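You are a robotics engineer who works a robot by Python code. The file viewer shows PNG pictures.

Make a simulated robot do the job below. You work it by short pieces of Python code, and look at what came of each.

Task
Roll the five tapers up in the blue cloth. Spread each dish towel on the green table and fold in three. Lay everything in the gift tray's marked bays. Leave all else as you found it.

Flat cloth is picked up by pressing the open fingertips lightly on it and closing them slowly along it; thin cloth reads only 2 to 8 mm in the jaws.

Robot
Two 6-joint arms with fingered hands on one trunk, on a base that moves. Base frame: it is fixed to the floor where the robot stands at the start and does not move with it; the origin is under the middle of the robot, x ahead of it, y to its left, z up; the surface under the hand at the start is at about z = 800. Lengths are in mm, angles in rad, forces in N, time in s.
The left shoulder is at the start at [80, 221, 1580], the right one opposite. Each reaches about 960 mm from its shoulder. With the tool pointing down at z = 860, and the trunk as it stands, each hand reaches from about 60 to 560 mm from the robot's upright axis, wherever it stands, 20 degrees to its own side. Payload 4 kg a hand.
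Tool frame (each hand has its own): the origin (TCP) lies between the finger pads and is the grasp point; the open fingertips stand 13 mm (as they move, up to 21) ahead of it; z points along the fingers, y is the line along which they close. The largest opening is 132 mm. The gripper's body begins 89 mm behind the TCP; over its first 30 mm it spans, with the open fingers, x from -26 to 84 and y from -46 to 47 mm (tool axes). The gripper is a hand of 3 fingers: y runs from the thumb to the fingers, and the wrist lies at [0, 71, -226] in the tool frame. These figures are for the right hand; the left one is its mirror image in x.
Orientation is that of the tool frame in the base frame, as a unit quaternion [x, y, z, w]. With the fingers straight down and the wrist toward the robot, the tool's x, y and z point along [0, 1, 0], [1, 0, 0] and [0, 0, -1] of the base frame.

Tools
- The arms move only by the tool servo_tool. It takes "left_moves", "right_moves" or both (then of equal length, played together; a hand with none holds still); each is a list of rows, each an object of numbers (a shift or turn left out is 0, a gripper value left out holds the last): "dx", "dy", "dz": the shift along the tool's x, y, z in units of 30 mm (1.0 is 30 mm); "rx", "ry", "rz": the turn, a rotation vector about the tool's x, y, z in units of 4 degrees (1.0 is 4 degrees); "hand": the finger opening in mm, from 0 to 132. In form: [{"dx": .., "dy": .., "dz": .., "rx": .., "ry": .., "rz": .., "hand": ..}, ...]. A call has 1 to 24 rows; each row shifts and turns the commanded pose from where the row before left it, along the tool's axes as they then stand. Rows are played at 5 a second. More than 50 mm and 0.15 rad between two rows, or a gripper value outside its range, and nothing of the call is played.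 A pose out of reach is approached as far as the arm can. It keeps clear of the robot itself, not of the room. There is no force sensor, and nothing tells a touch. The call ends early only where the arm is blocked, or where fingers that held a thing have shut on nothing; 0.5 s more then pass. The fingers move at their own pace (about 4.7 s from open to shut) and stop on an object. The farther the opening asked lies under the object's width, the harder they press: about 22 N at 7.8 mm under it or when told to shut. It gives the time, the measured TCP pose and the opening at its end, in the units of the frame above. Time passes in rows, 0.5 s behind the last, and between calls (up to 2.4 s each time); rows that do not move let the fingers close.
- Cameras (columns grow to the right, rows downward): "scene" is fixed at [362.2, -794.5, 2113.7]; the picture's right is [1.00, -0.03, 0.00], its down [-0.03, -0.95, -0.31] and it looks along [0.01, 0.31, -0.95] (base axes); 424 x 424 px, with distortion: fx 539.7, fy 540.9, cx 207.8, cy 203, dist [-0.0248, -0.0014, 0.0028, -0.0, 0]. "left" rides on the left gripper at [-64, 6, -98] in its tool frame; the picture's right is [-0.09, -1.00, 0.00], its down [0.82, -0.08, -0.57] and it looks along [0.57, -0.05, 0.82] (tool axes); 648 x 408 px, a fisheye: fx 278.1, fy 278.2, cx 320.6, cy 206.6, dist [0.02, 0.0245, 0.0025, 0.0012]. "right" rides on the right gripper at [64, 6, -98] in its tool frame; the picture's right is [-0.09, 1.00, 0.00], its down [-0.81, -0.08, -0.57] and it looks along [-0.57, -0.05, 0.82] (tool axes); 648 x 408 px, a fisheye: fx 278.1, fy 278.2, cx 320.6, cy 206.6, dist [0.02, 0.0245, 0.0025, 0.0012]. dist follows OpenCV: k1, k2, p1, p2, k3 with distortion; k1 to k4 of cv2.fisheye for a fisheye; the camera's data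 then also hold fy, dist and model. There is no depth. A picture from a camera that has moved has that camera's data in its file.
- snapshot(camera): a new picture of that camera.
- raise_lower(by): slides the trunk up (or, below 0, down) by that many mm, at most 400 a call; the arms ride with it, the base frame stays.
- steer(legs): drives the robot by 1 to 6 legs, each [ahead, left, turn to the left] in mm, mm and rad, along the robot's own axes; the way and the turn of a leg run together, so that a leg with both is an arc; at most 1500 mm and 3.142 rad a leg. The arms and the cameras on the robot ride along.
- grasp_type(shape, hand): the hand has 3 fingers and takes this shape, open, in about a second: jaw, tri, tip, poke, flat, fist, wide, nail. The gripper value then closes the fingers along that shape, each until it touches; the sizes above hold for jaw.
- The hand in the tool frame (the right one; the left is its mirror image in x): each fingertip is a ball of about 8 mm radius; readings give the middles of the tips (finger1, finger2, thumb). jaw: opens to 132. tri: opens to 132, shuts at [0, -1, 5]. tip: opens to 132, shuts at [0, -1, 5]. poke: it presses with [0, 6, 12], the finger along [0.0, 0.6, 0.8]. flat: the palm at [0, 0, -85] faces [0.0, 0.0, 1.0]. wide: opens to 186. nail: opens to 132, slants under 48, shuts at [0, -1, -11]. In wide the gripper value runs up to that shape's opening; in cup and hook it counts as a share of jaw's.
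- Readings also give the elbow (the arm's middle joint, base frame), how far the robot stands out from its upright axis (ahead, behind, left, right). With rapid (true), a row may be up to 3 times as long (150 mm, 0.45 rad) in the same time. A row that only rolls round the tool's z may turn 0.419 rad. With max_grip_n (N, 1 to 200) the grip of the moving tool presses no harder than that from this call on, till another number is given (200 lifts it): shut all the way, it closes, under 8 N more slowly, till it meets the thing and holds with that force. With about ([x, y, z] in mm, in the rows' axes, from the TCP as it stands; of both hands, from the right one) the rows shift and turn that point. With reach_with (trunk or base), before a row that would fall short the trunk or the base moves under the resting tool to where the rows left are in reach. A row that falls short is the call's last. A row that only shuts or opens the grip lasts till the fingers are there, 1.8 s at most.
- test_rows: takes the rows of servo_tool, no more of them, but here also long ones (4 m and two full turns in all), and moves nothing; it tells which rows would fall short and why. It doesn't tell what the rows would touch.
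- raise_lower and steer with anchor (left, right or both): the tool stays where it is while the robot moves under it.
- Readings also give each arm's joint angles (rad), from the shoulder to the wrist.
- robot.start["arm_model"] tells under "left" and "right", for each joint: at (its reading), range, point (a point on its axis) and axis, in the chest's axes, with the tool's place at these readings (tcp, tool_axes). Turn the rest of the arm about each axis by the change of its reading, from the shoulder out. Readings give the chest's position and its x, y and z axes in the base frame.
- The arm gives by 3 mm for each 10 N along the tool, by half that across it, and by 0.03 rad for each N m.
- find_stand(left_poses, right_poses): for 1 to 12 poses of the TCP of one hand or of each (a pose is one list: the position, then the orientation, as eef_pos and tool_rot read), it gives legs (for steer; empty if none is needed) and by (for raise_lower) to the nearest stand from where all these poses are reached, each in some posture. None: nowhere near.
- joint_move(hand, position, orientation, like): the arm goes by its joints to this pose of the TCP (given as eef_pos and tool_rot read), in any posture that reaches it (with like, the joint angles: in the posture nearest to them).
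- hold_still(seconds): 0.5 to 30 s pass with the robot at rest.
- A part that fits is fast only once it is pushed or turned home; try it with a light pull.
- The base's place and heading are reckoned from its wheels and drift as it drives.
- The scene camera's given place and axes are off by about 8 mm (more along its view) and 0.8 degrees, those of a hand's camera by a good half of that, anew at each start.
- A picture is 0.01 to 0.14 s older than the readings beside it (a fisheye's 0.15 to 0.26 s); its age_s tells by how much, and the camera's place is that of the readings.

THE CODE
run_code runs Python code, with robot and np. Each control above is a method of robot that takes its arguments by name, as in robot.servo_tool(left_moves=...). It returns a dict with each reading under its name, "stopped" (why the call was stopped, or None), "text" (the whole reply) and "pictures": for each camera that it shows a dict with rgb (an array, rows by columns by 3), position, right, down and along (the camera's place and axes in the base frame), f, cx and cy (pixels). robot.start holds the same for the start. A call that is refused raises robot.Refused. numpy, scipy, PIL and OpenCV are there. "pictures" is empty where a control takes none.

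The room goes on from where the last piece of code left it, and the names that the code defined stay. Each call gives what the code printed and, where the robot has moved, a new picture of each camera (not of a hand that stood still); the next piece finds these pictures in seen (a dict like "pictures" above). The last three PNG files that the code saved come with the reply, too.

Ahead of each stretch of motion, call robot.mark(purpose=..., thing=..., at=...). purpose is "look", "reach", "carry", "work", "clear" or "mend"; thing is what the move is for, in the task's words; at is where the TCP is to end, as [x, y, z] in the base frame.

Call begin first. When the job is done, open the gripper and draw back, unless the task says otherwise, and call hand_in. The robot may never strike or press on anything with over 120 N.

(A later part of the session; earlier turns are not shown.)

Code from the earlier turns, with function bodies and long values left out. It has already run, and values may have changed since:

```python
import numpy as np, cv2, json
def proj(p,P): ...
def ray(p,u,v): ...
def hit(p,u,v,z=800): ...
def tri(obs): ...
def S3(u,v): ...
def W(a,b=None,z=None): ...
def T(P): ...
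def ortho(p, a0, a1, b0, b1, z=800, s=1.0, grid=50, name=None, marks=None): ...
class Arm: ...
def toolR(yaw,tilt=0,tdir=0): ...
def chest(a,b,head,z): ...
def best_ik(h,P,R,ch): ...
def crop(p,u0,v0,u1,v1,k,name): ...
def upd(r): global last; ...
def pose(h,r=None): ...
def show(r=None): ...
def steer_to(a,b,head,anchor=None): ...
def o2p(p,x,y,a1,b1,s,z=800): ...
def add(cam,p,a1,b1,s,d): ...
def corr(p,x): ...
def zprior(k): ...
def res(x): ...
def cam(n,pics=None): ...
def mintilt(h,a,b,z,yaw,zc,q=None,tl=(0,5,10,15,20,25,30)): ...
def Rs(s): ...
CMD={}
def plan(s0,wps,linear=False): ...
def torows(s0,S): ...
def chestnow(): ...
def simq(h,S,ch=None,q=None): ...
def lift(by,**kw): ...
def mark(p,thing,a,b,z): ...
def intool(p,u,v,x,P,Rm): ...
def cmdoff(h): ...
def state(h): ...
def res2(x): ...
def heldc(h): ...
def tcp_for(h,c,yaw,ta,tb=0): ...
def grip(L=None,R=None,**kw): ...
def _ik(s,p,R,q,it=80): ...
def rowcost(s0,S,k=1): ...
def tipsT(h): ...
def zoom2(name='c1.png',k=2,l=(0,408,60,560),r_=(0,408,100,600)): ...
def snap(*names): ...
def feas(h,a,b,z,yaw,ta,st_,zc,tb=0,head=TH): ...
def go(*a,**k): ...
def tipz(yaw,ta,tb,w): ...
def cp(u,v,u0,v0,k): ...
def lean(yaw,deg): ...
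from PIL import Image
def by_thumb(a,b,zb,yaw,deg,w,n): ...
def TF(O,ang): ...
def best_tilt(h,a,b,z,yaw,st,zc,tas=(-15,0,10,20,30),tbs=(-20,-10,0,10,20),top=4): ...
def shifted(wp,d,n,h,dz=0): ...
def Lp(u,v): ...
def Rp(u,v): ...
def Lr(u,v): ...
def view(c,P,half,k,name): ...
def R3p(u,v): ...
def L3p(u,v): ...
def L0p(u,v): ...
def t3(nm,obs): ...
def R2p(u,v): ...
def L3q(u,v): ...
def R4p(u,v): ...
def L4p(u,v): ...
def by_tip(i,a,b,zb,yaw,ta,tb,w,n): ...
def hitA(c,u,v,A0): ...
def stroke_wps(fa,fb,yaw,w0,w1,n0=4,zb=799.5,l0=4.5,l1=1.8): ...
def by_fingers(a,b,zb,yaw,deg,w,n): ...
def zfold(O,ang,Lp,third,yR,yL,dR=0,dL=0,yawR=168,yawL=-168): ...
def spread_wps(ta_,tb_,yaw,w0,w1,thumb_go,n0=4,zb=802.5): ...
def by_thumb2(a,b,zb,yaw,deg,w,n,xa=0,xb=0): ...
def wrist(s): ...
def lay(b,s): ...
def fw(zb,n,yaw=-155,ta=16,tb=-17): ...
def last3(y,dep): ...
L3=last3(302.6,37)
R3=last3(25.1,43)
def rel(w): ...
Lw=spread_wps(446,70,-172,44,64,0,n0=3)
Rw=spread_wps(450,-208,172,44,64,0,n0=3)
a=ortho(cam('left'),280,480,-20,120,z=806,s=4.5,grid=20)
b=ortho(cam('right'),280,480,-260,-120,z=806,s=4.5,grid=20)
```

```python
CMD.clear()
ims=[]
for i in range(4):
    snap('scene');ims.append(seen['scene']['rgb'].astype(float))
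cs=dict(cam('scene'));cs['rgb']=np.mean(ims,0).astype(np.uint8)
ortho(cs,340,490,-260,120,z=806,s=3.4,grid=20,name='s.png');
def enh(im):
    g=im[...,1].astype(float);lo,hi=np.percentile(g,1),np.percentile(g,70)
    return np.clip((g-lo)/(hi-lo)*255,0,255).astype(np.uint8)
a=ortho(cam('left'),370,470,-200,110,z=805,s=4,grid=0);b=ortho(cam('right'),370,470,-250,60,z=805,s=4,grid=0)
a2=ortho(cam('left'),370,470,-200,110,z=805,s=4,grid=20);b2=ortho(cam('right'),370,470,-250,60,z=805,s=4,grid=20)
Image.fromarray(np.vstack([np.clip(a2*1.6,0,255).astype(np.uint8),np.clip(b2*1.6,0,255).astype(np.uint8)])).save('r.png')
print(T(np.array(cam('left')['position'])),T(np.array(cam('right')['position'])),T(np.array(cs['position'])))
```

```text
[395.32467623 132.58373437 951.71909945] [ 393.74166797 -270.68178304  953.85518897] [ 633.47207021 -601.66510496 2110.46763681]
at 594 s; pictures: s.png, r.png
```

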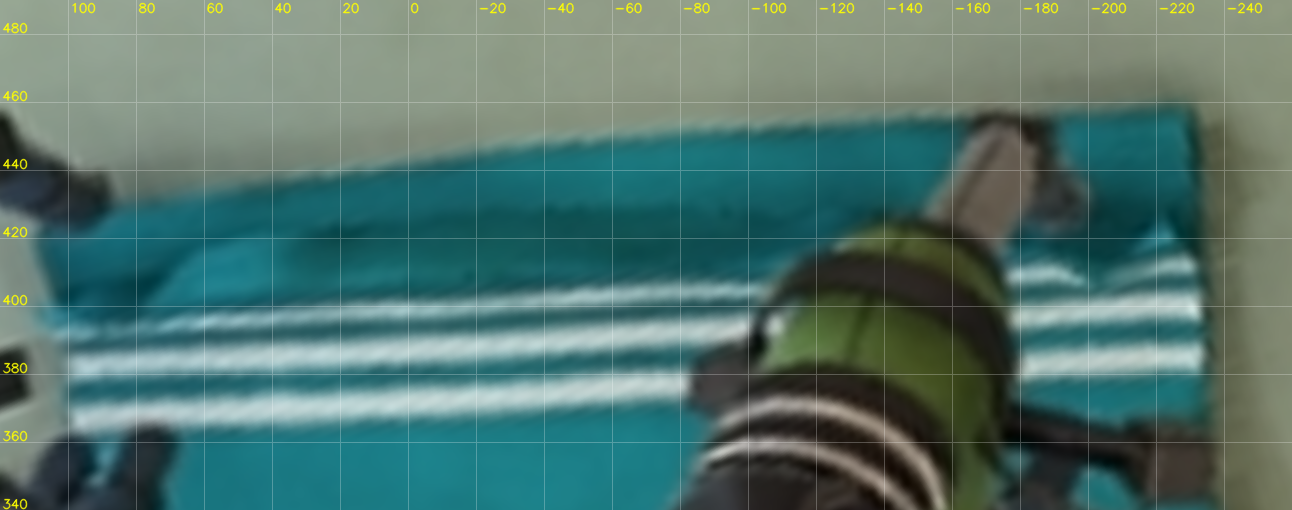

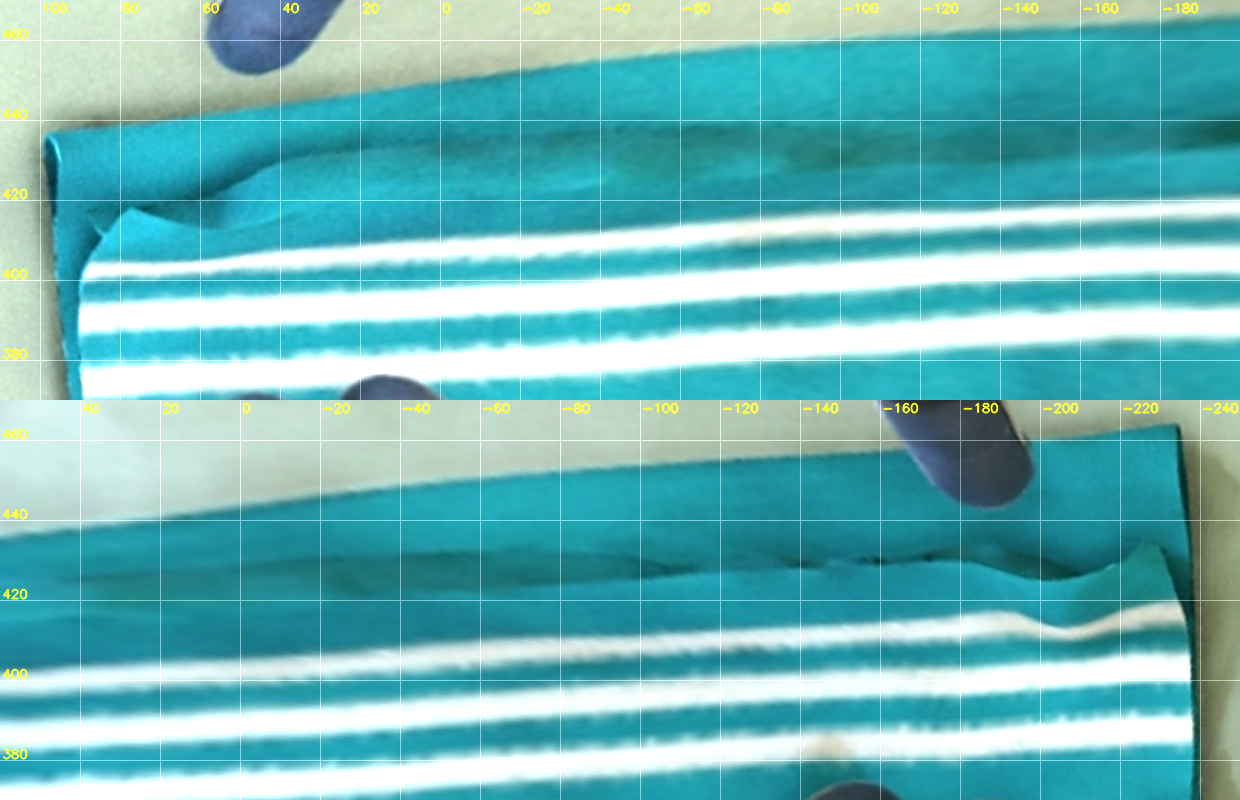

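```python
Lw=spread_wps(425,30,-174,34,54,20,n0=4,zb=802);Rw=spread_wps(427,-168,176,34,58,24,n0=4,zb=802)
n=max(Lw[2]['n'],Rw[2]['n']);Lw[2]['n']=Rw[2]['n']=n
mark('work','teal dish towel (smooth the fold)',Rw[2]['a'],Rw[2]['b'],Rw[2]['z'])
go(L=Lw,R=Rw)
show();snap()
a=ortho(cam('left'),280,480,-20,120,z=806,s=4.5,grid=20);b=ortho(cam('right'),280,480,-260,-120,z=806,s=4.5,grid=20)
Image.fromarray(np.hstack([a,b])).save('s.png')
Image.fromarray(seen['right']['rgb']).resize((1296,816),Image.LANCZOS).save('r.png')
Image.fromarray(seen['left']['rgb']).resize((1296,816),Image.LANCZOS).save('l.png')
```

```text
left T [417.5  28.1 855.3] yaw -174.3 z [-0.03 -0.   -1.  ] w 53.8 q [-0.833, -0.422, 1.703, -0.654, -0.955, -1.913]
right T [ 422.2 -167.4  856. ] yaw 176.1 z [-0.03  0.   -1.  ] w 57.5 q [-0.675, -0.473, 1.737, -0.597, -0.838, -2.086]
t 597.6 base [112.4, -101.5, -0.376] chest [111.8, -101.8, 1574.8] stopped None
at 598 s; pictures: scene, right, left, s.png, r.png, l.png
```

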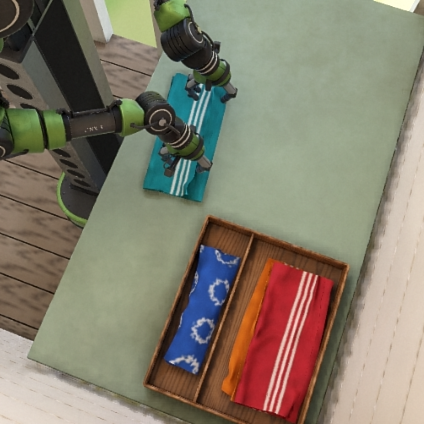

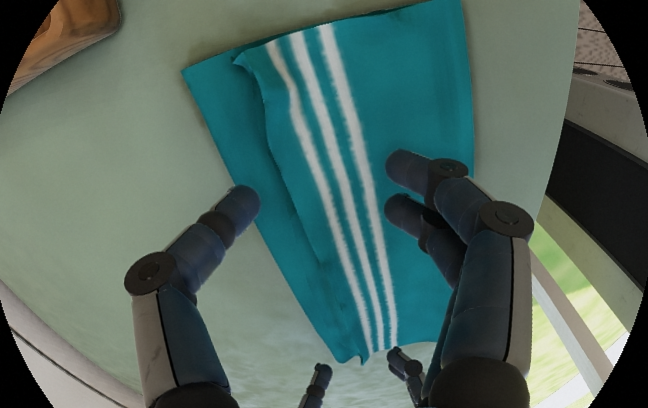

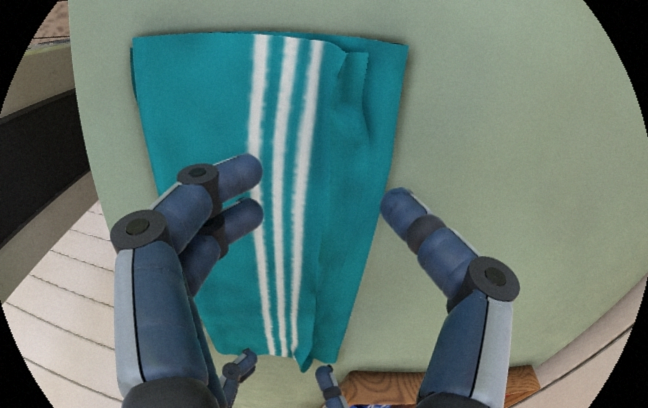

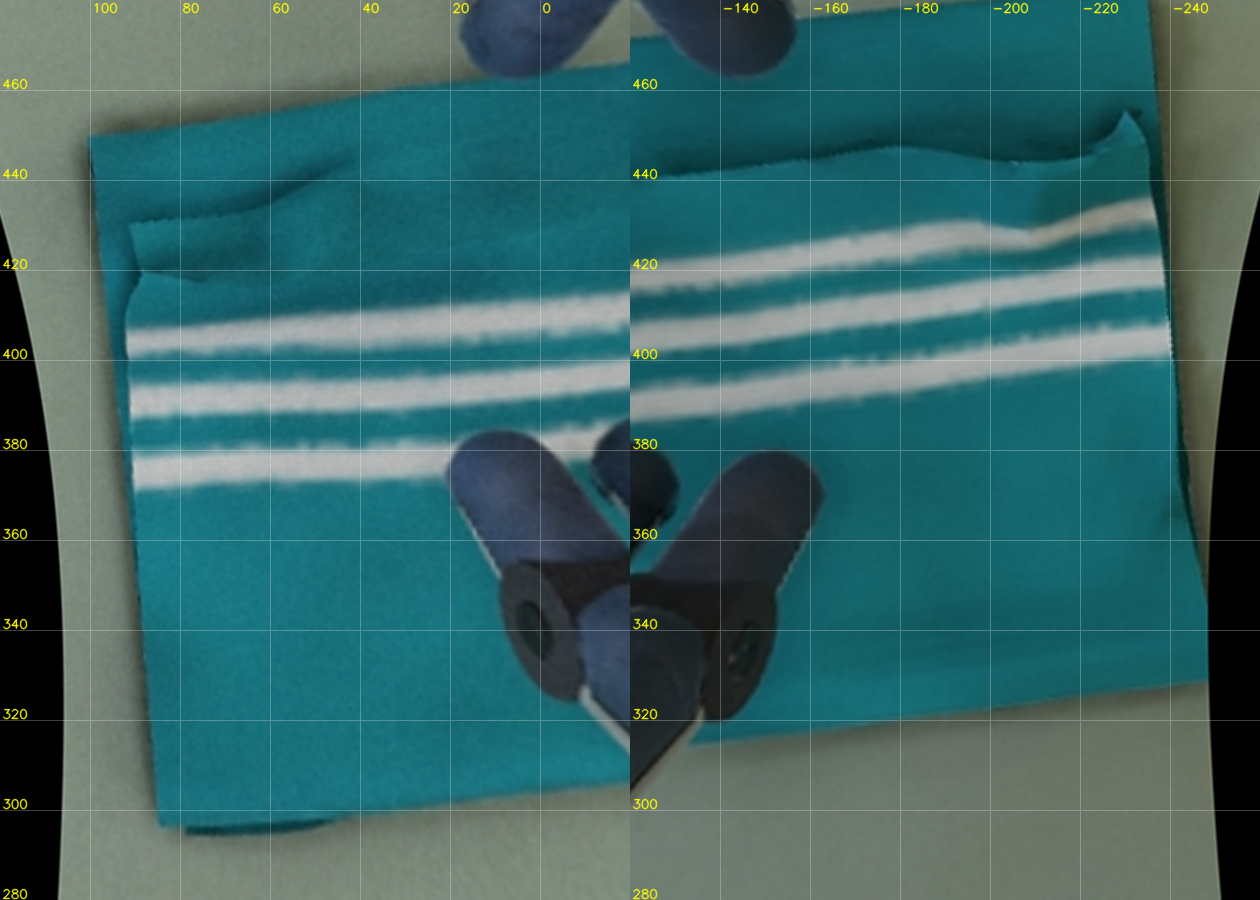

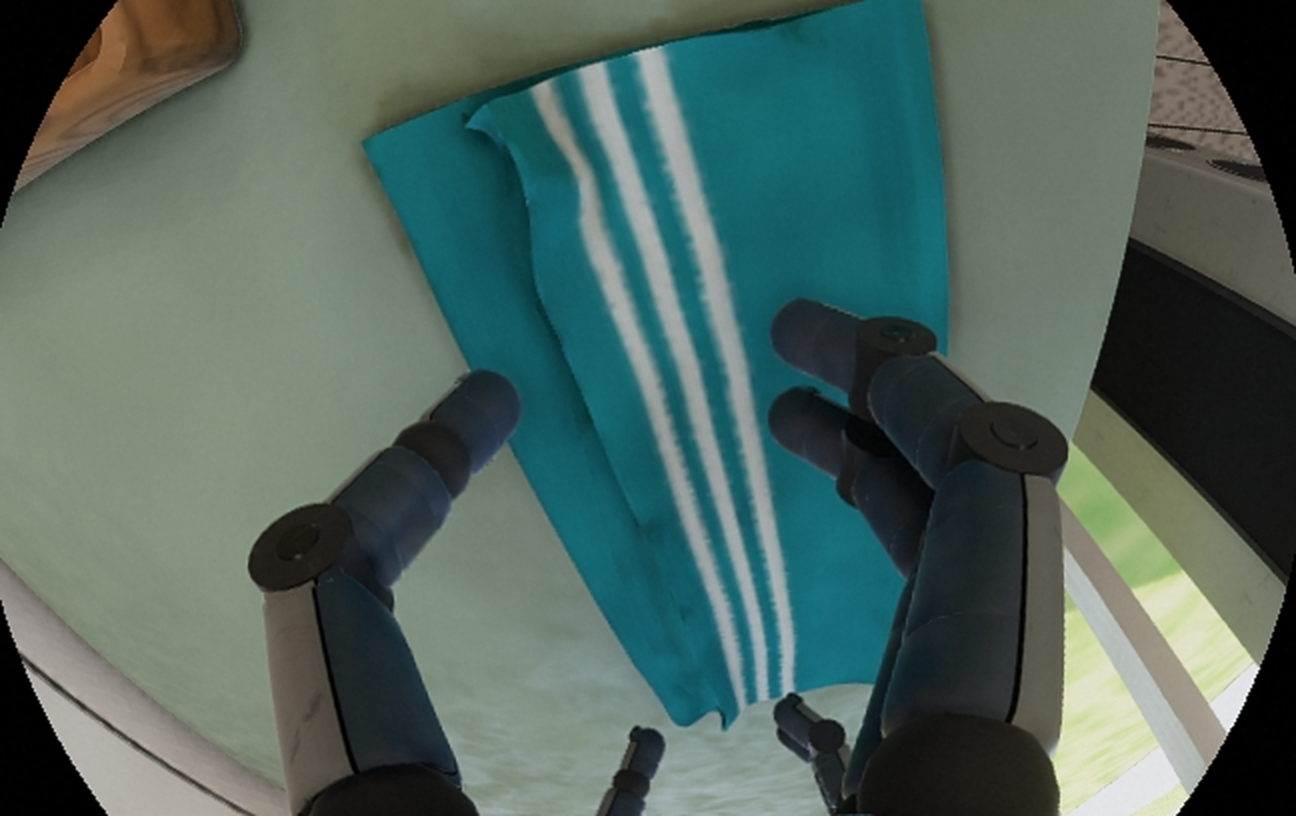

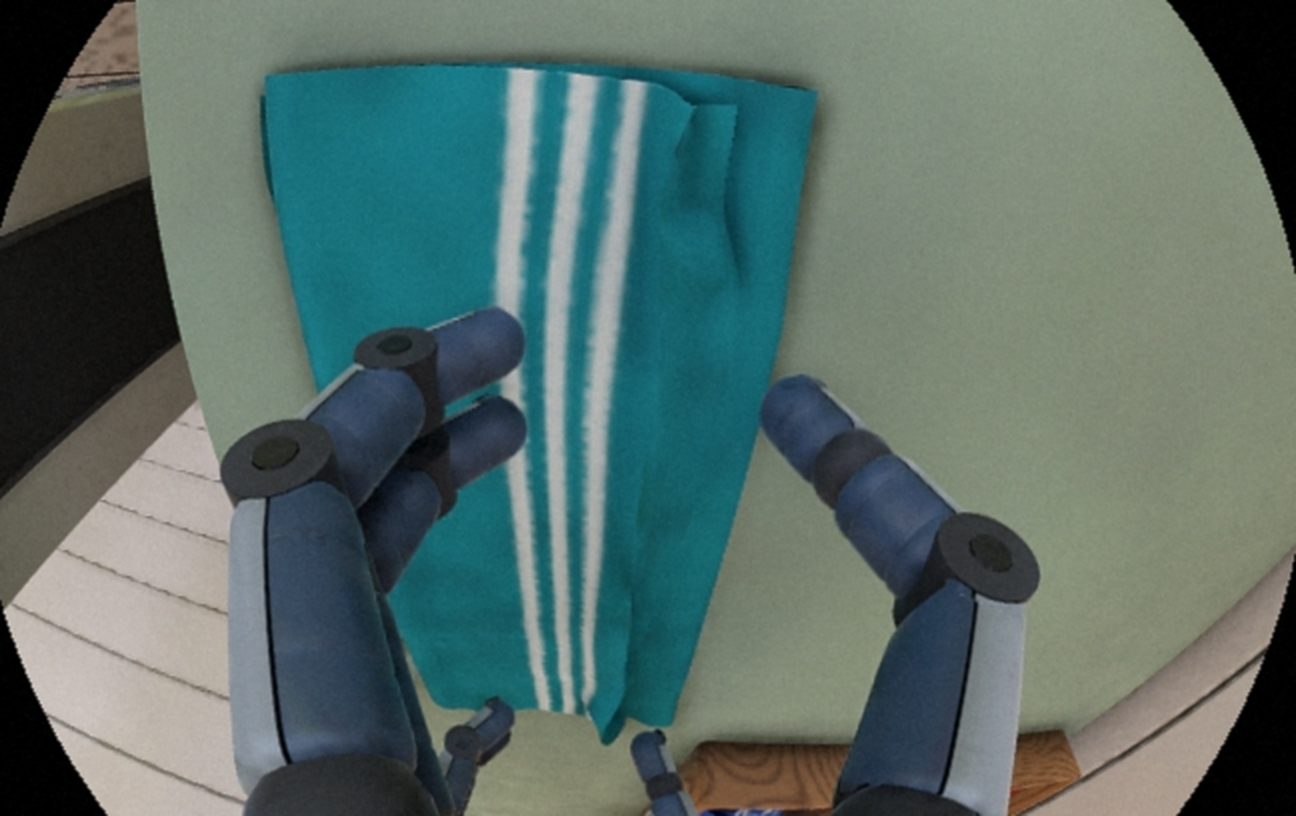

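```python
def avg(n,k=3):
    ims=[]
    for i in range(k):
        snap(n);ims.append(seen[n]['rgb'].astype(float))
    c=dict(cam(n));c['rgb']=np.mean(ims,0).astype(np.uint8);return c
cr,cl,cs=avg('right'),avg('left'),avg('scene',4)
def z(c,u0,v0,u1,v1,k,g=1.6): return np.clip(cv2.resize(c['rgb'][v0:v1,u0:u1],None,fx=k,fy=k,interpolation=cv2.INTER_CUBIC)*g,0,255).astype(np.uint8)
Image.fromarray(z(cr,200,20,330,170,7)).save('r.png')
Image.fromarray(z(cl,260,290,350,385,10)).save('l.png')
Image.fromarray(z(cs,160,160,220,210,16,1.3)).save('s.png')
```

```text
at 598 s; pictures: r.png, l.png, s.png
```

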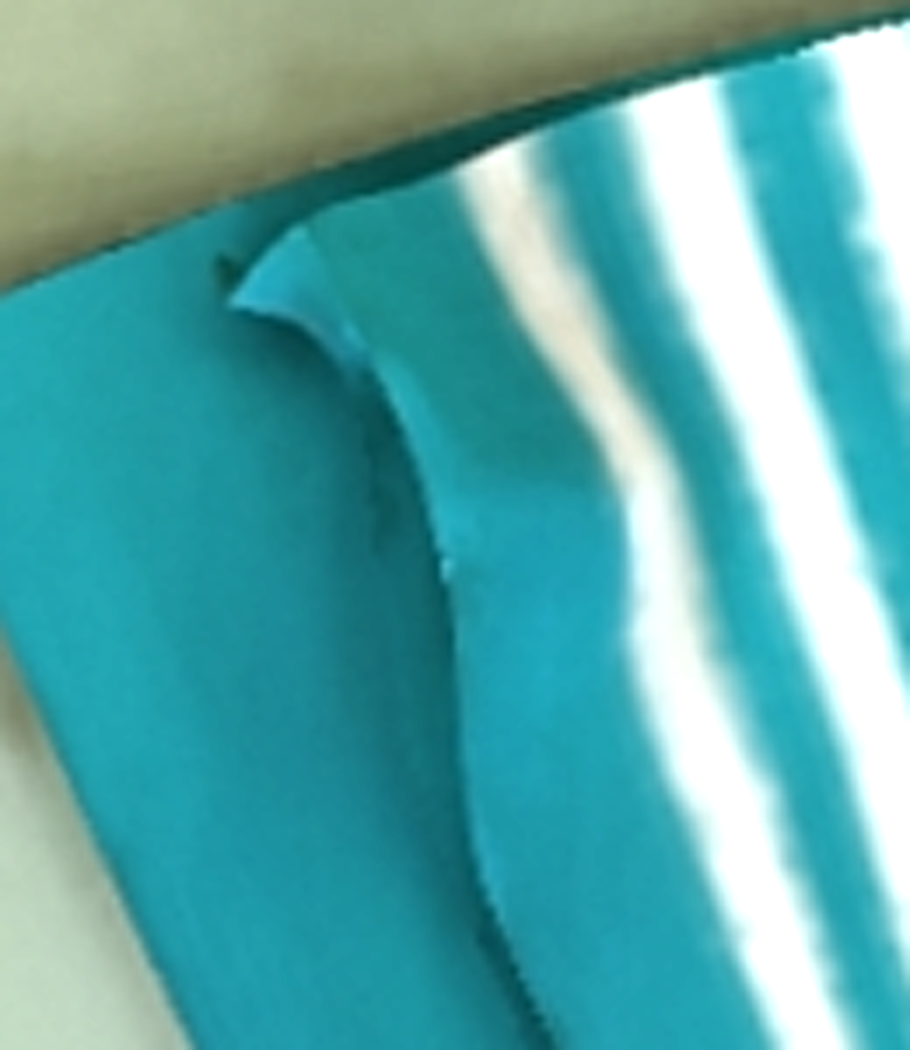

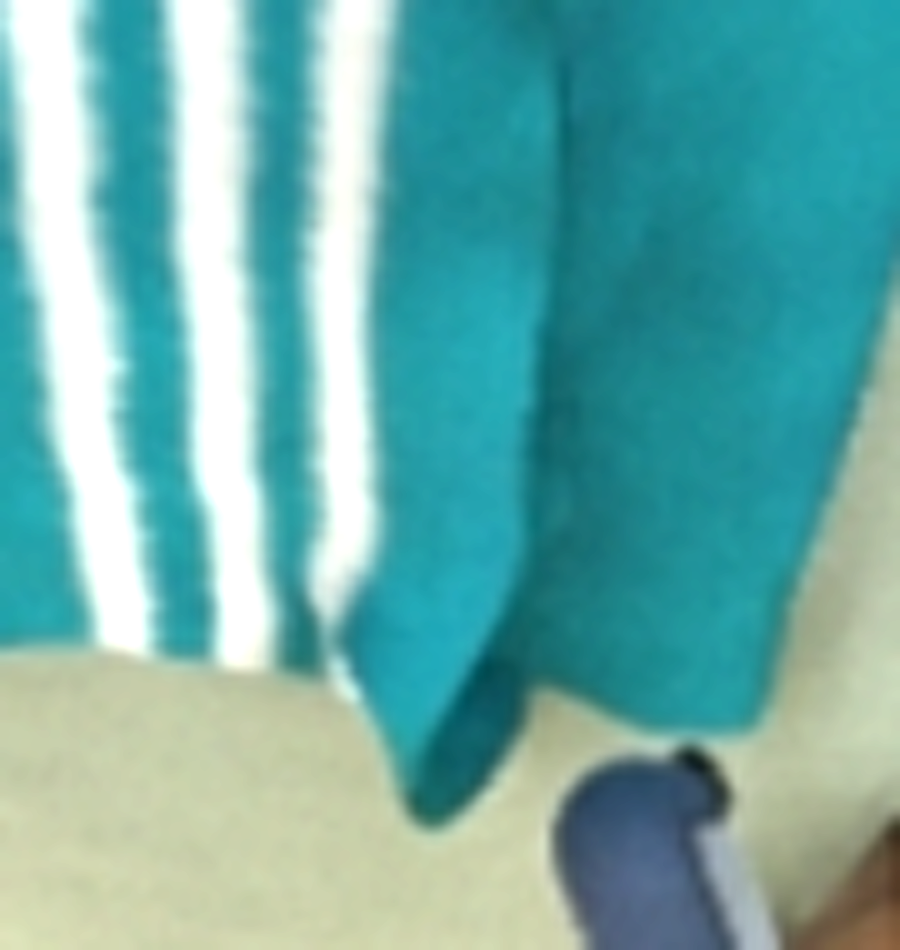

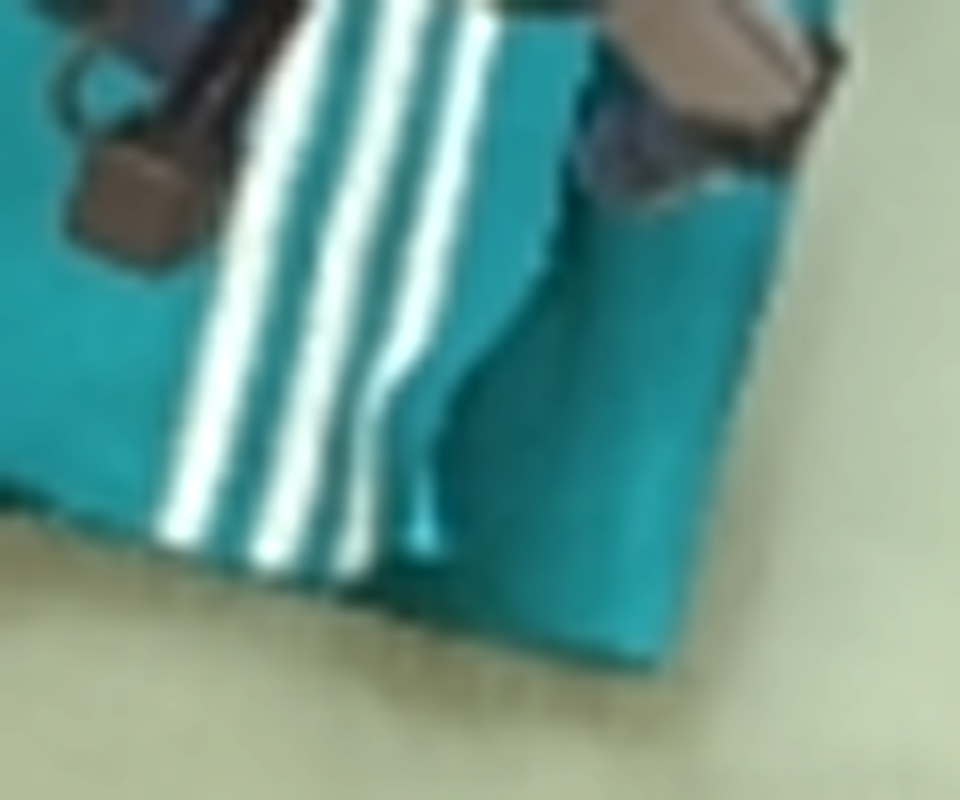

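```python
t3('crest',[(cr,233.1,62.9),(cl,303,372.5),(cs,186.75,194)])
t3('crest rl',[(cr,233.1,62.9),(cl,303,372.5)])
for zz in (804,808,812): print('tip',T(hit(cr,231.7,57.4,zz)).round(1))
print('stripe1 end',T(hit(cr,200+490/7,20+155/7,809)).round(1),'fold corner',T(hit(cr,363/2,143/2,805)).round(1))
a=ortho(cl,400,500,-140,110,z=805,s=4.5,grid=20);b=ortho(cr,400,500,-260,-10,z=805,s=4.5,grid=20)
Image.fromarray(np.clip(np.vstack([a,b])*1.6,0,255).astype(np.uint8)).save('s.png')
```

```text
crest [ 446.9 -230.2  831.6] [np.float64(2.7), np.float64(1.4), np.float64(1.0)]
crest rl [ 448.3 -230.7  830.5] [np.float64(0.2), np.float64(0.1)]
tip [ 455.3 -233.   804. ]
tip [ 454.3 -233.1  808. ]
tip [ 453.2 -233.1  812. ]
stripe1 end [ 432.8 -236.   809. ] fold corner [ 485.3 -233.7  805. ]
at 598 s; pictures: s.png
```

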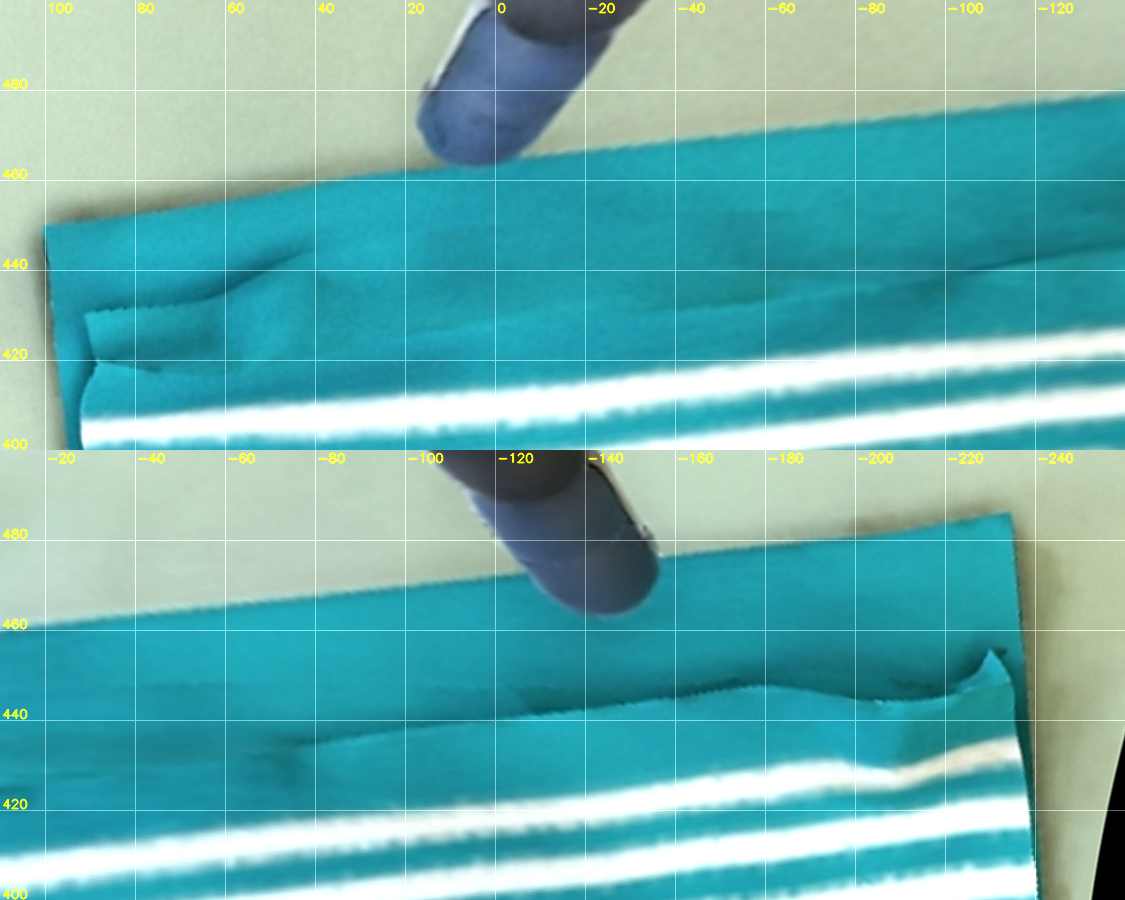

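```python
s=state('right');print((tipsT('right')-s[:3]).round(1),(tipz(s[3],s[4],s[5],57.5)+[0,0,8]).round(1))
def ft(fa,fb,fz,yaw,dx,dz,n):
    sp=np.hypot(dx,dz);return by_fingers(fa,fb,fz,yaw,-np.degrees(np.arctan2(dz,dx))+1.0,sp-16,n)
fa,fb=379,-224
Rw=[ft(fa,fb,835,178,84,21,4),ft(fa,fb,803,178,84,21,3),ft(fa,fb,803,178,62,19,4),ft(fa,fb,803,178,46,9,3),ft(fa,fb,803,178,40,0,2)]
la,lb=376,74
Lw=[ft(la,lb,835,-174,64,12,4),ft(la,lb,803,-174,64,12,3),ft(la,lb,803,-174,60,11,4),ft(la,lb,803,-174,52,5,3),ft(la,lb,802.8,-174,48,0,2)]
for w in Rw+Lw: 
    o=tipz(w['yaw'],w['ta'],w['tb'],w['h']);print((o+[w['a'],w['b'],w['z']]).round(1).tolist(),round(w['h'],1))
S=go(L=Lw,R=Rw,dry=True)
```

```text
[[-38.   -9.3  -3.8]
 [-36.5  14.9  -3.5]
 [ 37.4  -2.7  -6. ]] [[-37.6  -9.5  -4. ]
 [-36.   14.5  -4. ]
 [ 36.5  -2.5  -5.5]]
[[378.6, -236.0, 835.0], [379.4, -212.0, 835.0], [463.1, -226.9, 855.6]] 70.6
[[378.6, -236.0, 803.0], [379.4, -212.0, 803.0], [463.1, -226.9, 823.6]] 70.6
[[378.6, -236.0, 803.0], [379.4, -212.0, 803.0], [441.0, -226.2, 822.0]] 48.8
[[378.6, -236.0, 803.0], [379.4, -212.0, 803.0], [424.9, -225.6, 812.3]] 30.9
[[378.6, -236.0, 803.0], [379.4, -212.0, 803.0], [419.0, -225.4, 803.4]] 24.0
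[[377.3, 62.1, 835.0], [374.7, 85.9, 835.0], [439.7, 80.7, 847.0]] 49.1
[[377.3, 62.1, 803.0], [374.7, 85.9, 803.0], [439.7, 80.7, 815.0]] 49.1
[[377.3, 62.1, 803.0], [374.7, 85.9, 803.0], [435.7, 80.3, 814.0]] 45.0
[[377.3, 62.1, 803.0], [374.7, 85.9, 803.0], [427.7, 79.4, 808.2]] 36.2
[[377.3, 62.1, 802.8], [374.7, 85.9, 802.8], [423.7, 79.0, 803.1]] 32.0
left n 16 ikerr 0.2 at [] qmin [-0.9  -0.56  1.58 -1.04 -0.93 -1.88] qmax [-0.71 -0.45  1.72 -0.72 -0.76 -1.49] dq 0.12
right n 16 ikerr 0.2 at [] qmin [-0.71 -0.63  1.58 -1.35 -0.76 -2.28] qmax [-0.41 -0.51  1.75 -0.57 -0.5  -1.35] dq 0.36
every row is in reach
at 598 s; pictures: scene
```

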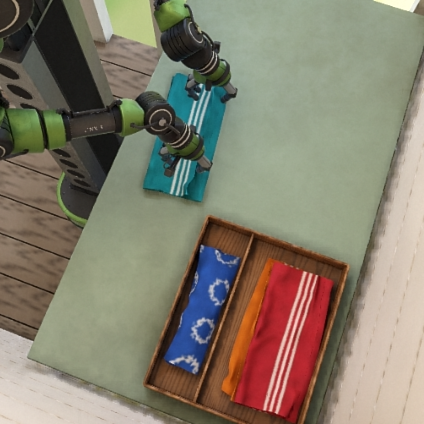

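```python
mark('mend','teal dish towel hem',Rw[2]['a'],Rw[2]['b'],Rw[2]['z'])
go(L=Lw[:3],R=Rw[:3])
show();snap('left','right');print(tipsT('left').round(1),tipsT('right').round(1))
a=cv2.resize(seen['left']['rgb'][90:300,210:440],None,fx=3,fy=3,interpolation=cv2.INTER_CUBIC);b=cv2.resize(seen['right']['rgb'][90:300,200:430],None,fx=3,fy=3,interpolation=cv2.INTER_CUBIC)
Image.fromarray(np.clip(np.hstack([a,b])*1.5,0,255).astype(np.uint8)).save('r.png')
```

```text
left T [405.4  75.4 821.7] yaw -173.9 z [ 0.16  0.02 -0.99] w 44.2 q [-0.923, -0.515, 1.587, -1.04, -0.855, -1.478]
right T [ 408.5 -225.6  824.9] yaw 177.9 z [ 0.28 -0.01 -0.96] w 32.0 q [-0.761, -0.607, 1.581, -1.349, -0.66, -1.328]
t 600.5 base [112.4, -101.4, -0.376] chest [111.3, -101.7, 1574.8] stopped None
[[376.3  84.4 812.1]
 [377.9  60.9 811.9]
 [436.6  79.4 822.6]] [[ 386.6 -237.3  814.5]
 [ 390.  -213.6  815.8]
 [ 428.3 -226.   828.8]]
at 601 s; pictures: scene, right, left, r.png
```

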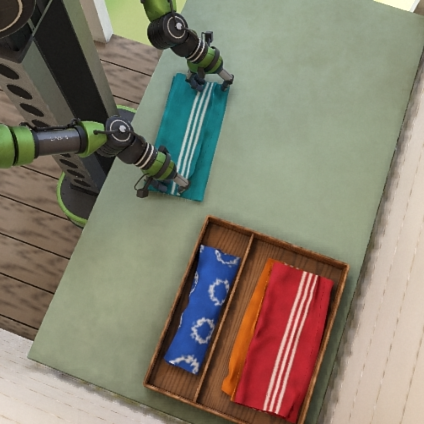

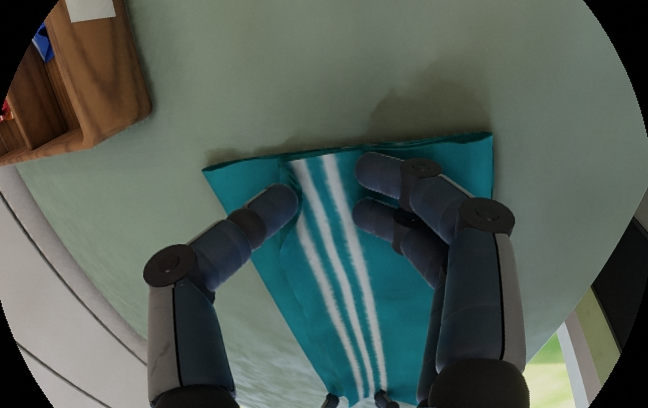

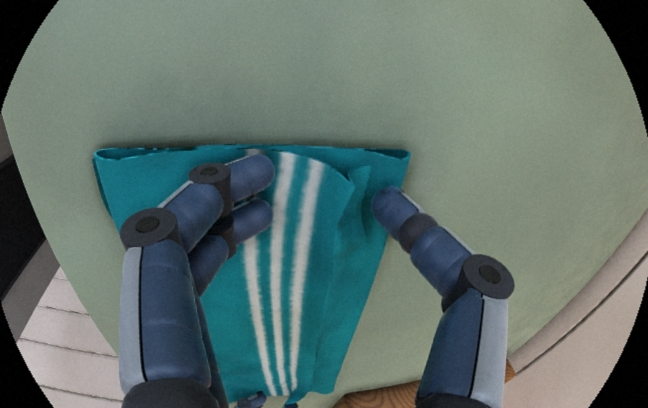

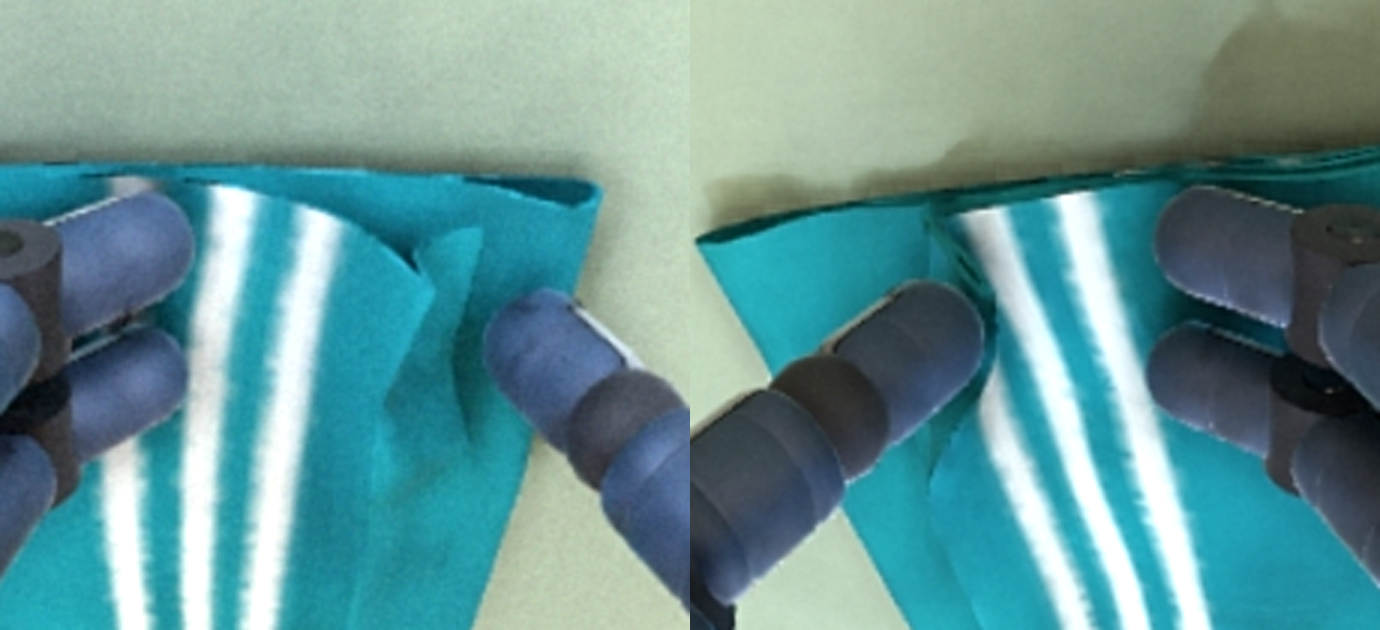

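```python
r1=by_thumb(426,-226,811,178,-9,32,3);r2=by_thumb(424,-226,802.8,178,1.2,32,3)
l1=by_thumb(429,79.5,808,-174,-5,37,3);l2=by_thumb(424,79,802.6,-174,1.2,33,3)
go(L=[l1,l2],R=[r1,r2])
show();snap('left','right');print(tipsT('left').round(1),tipsT('right').round(1))
a=cv2.resize(seen['left']['rgb'][90:300,210:440],None,fx=3,fy=3,interpolation=cv2.INTER_CUBIC);b=cv2.resize(seen['right']['rgb'][90:300,200:430],None,fx=3,fy=3,interpolation=cv2.INTER_CUBIC)
Image.fromarray(np.clip(np.hstack([a,b])*1.5,0,255).astype(np.uint8)).save('r.png')
```

```text
left T [400.4  76.3 816.4] yaw -173.9 z [-0.02 -0.01 -1.  ] w 27.3 q [-0.702, -0.487, 1.609, -0.716, -0.752, -1.888]
right T [ 400.1 -225.4  817.3] yaw 178.1 z [-0.02  0.   -1.  ] w 32.8 q [-0.421, -0.548, 1.641, -0.569, -0.536, -2.276]
t 602.3 base [112.3, -101.5, -0.376] chest [110.9, -101.4, 1574.9] stopped None
[[379.3  86.3 812.4]
 [380.   61.  812.1]
 [420.4  78.1 812.9]] [[ 374.1 -236.8  812.8]
 [ 376.3 -212.7  812.6]
 [ 425.  -225.6  812.8]]
at 602 s; pictures: scene, right, left, r.png
```

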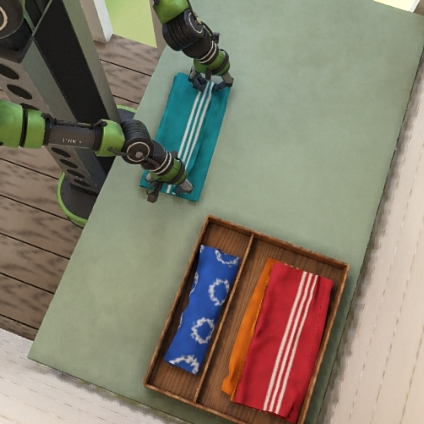

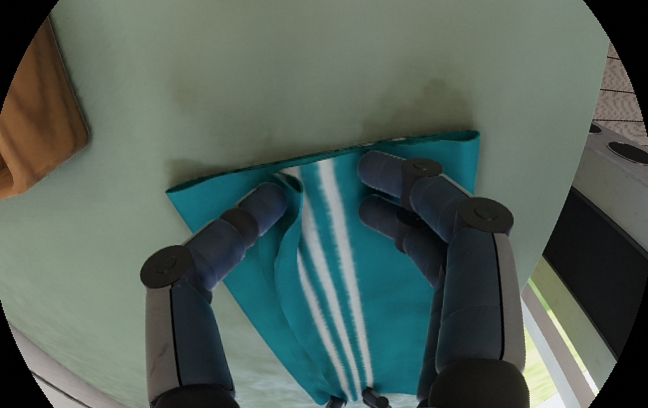

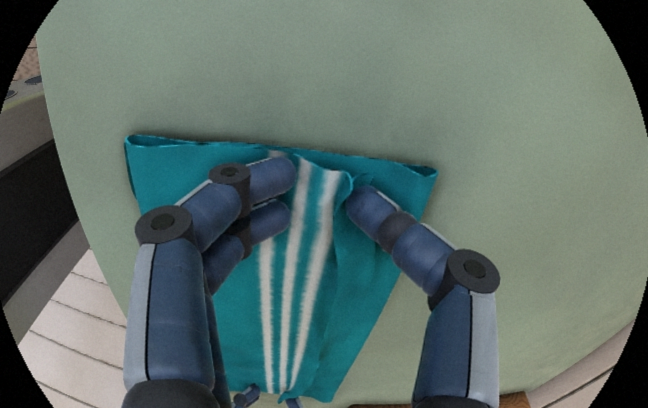

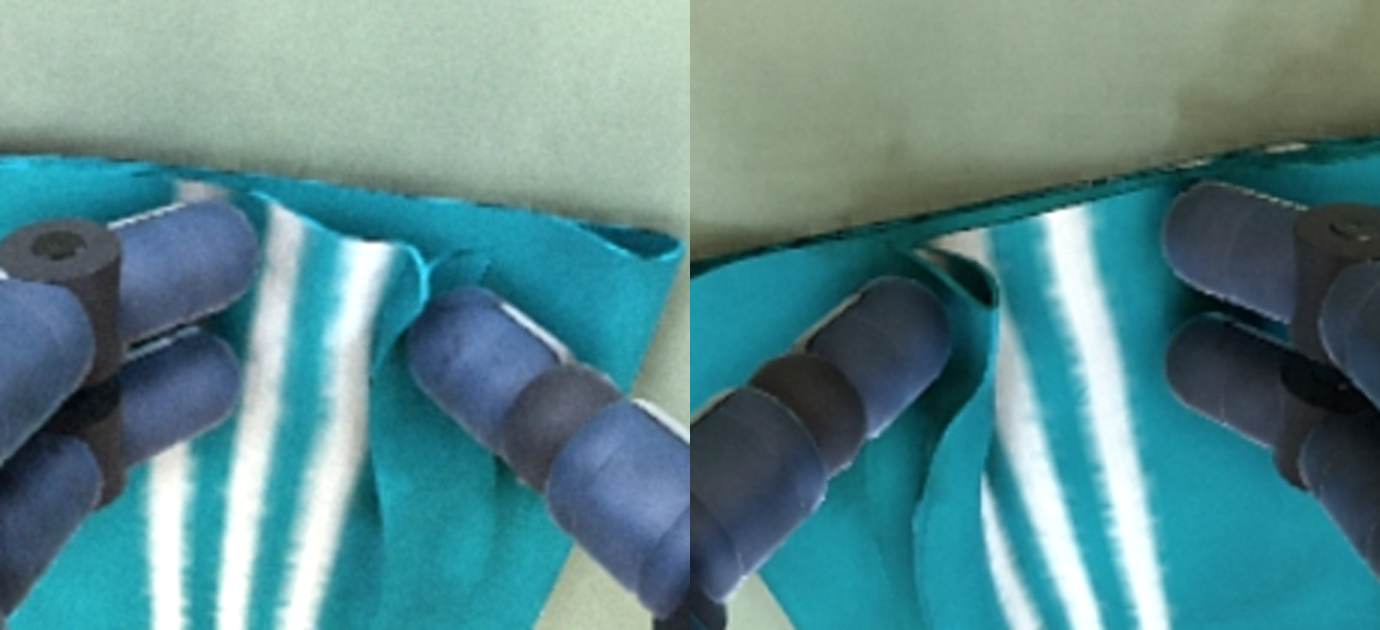

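```python
r2=by_thumb(443,-226,802.5,178,1.2,51,4)
l2=by_thumb(441,81,802.5,-174,1.2,47,4)
go(L=[l2],R=[r2])
show();snap('left','right');print(tipsT('left').round(1),tipsT('right').round(1))
a=cv2.resize(seen['left']['rgb'][90:300,220:450],None,fx=3,fy=3,interpolation=cv2.INTER_CUBIC);b=cv2.resize(seen['right']['rgb'][90:300,180:410],None,fx=3,fy=3,interpolation=cv2.INTER_CUBIC)
Image.fromarray(np.clip(np.hstack([a,b])*1.5,0,255).astype(np.uint8)).save('r.png')
```

```text
left T [410.9  76.2 816.3] yaw -173.9 z [-0.02  0.   -1.  ] w 43.2 q [-0.67, -0.466, 1.599, -0.703, -0.745, -1.934]
right T [ 409.6 -225.3  815.7] yaw 178.0 z [-0.03  0.   -1.  ] w 34.6 q [-0.386, -0.522, 1.627, -0.517, -0.539, -2.349]
t 603.8 base [112.3, -101.4, -0.376] chest [111.4, -101.5, 1574.8] stopped None
[[380.4  84.7 811.8]
 [384.9  62.1 813.4]
 [438.5  79.  813. ]] [[ 385.1 -236.6  813.5]
 [ 391.9 -212.7  813.8]
 [ 429.1 -225.9  814.3]]
at 604 s; pictures: scene, right, left, r.png
```

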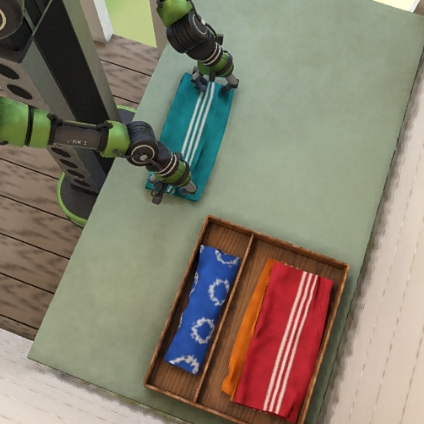

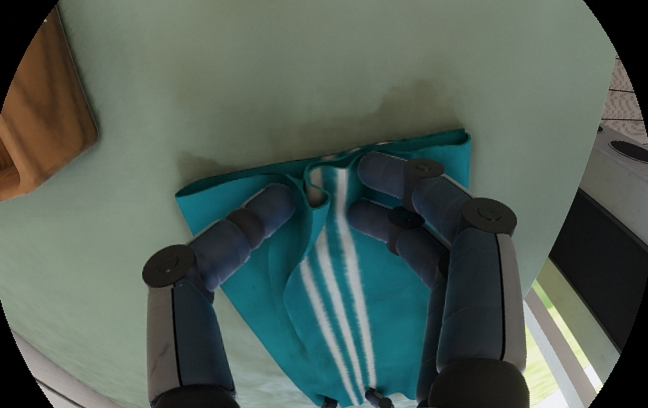

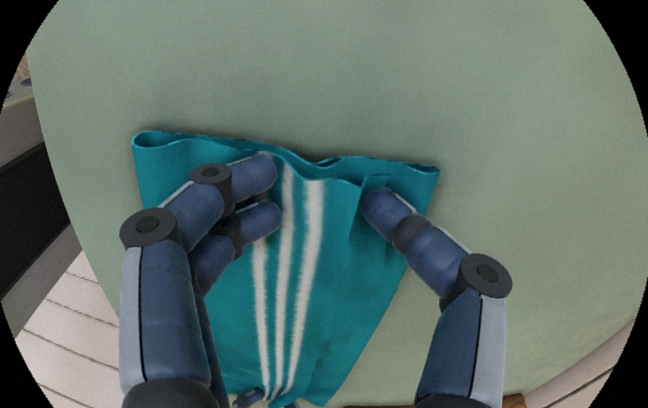

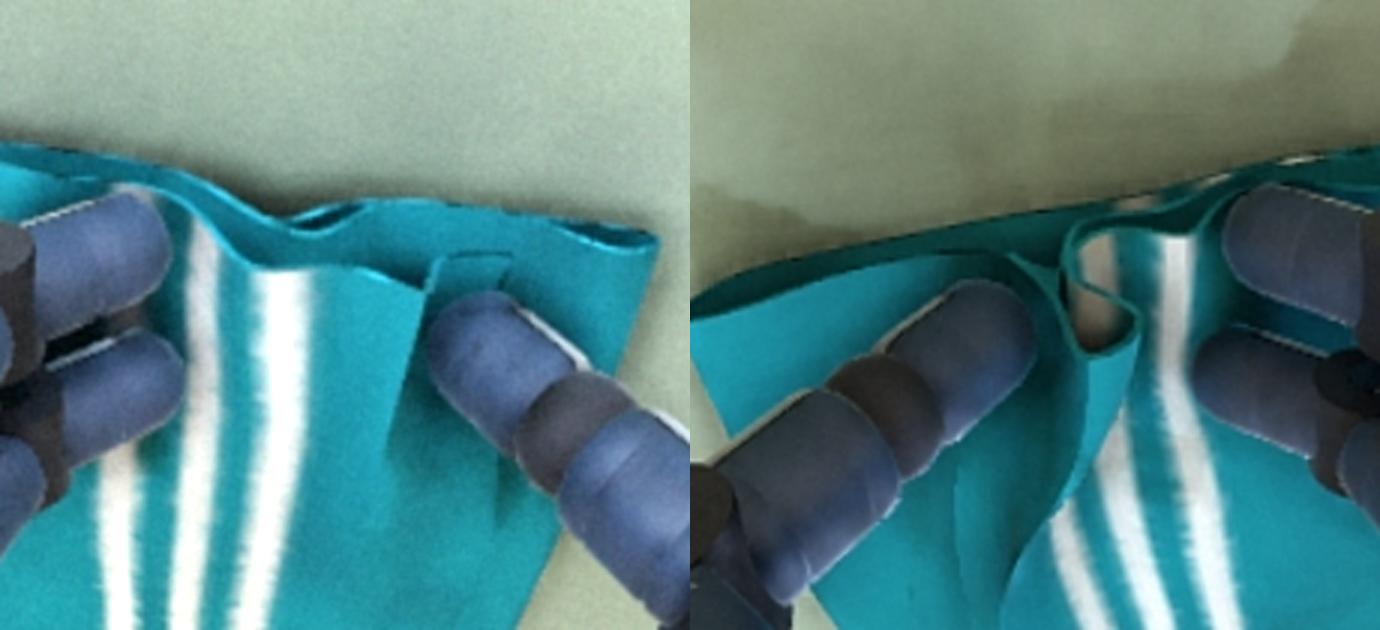

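```python
r1=by_thumb(446,-226,802.5,178,1.2,56,3);r2=by_thumb(462,-226,802.5,178,1.2,72,5)
l1=by_thumb(446,81.5,802.5,-174,1.2,53,3);l2=by_thumb(452,82,802.5,-174,1.2,61,5)
go(L=[l1,l2],R=[r1,r2])
show();snap('left','right');print(tipsT('left').round(1),tipsT('right').round(1))
a=cv2.resize(seen['left']['rgb'][90:300,220:450],None,fx=3,fy=3,interpolation=cv2.INTER_CUBIC);b=cv2.resize(seen['right']['rgb'][90:300,180:410],None,fx=3,fy=3,interpolation=cv2.INTER_CUBIC)
Image.fromarray(np.clip(np.hstack([a,b])*1.5,0,255).astype(np.uint8)).save('r.png')
```

```text
left T [413.2  77.1 816.2] yaw -173.9 z [-0.02  0.   -1.  ] w 40.6 q [-0.656, -0.463, 1.597, -0.698, -0.738, -1.948]
right T [ 418.4 -224.8  816.9] yaw 178.0 z [-0.02 -0.   -1.  ] w 36.7 q [-0.382, -0.508, 1.621, -0.527, -0.539, -2.349]
t 606.3 base [112.4, -101.5, -0.376] chest [111.3, -101.6, 1574.9] stopped None
[[383.6  86.2 813.3]
 [389.7  62.5 812.7]
 [439.7  79.8 812.2]] [[ 391.4 -235.8  813.1]
 [ 396.2 -211.9  813. ]
 [ 444.5 -226.4  813.8]]
at 606 s; pictures: scene, right, r.png
```

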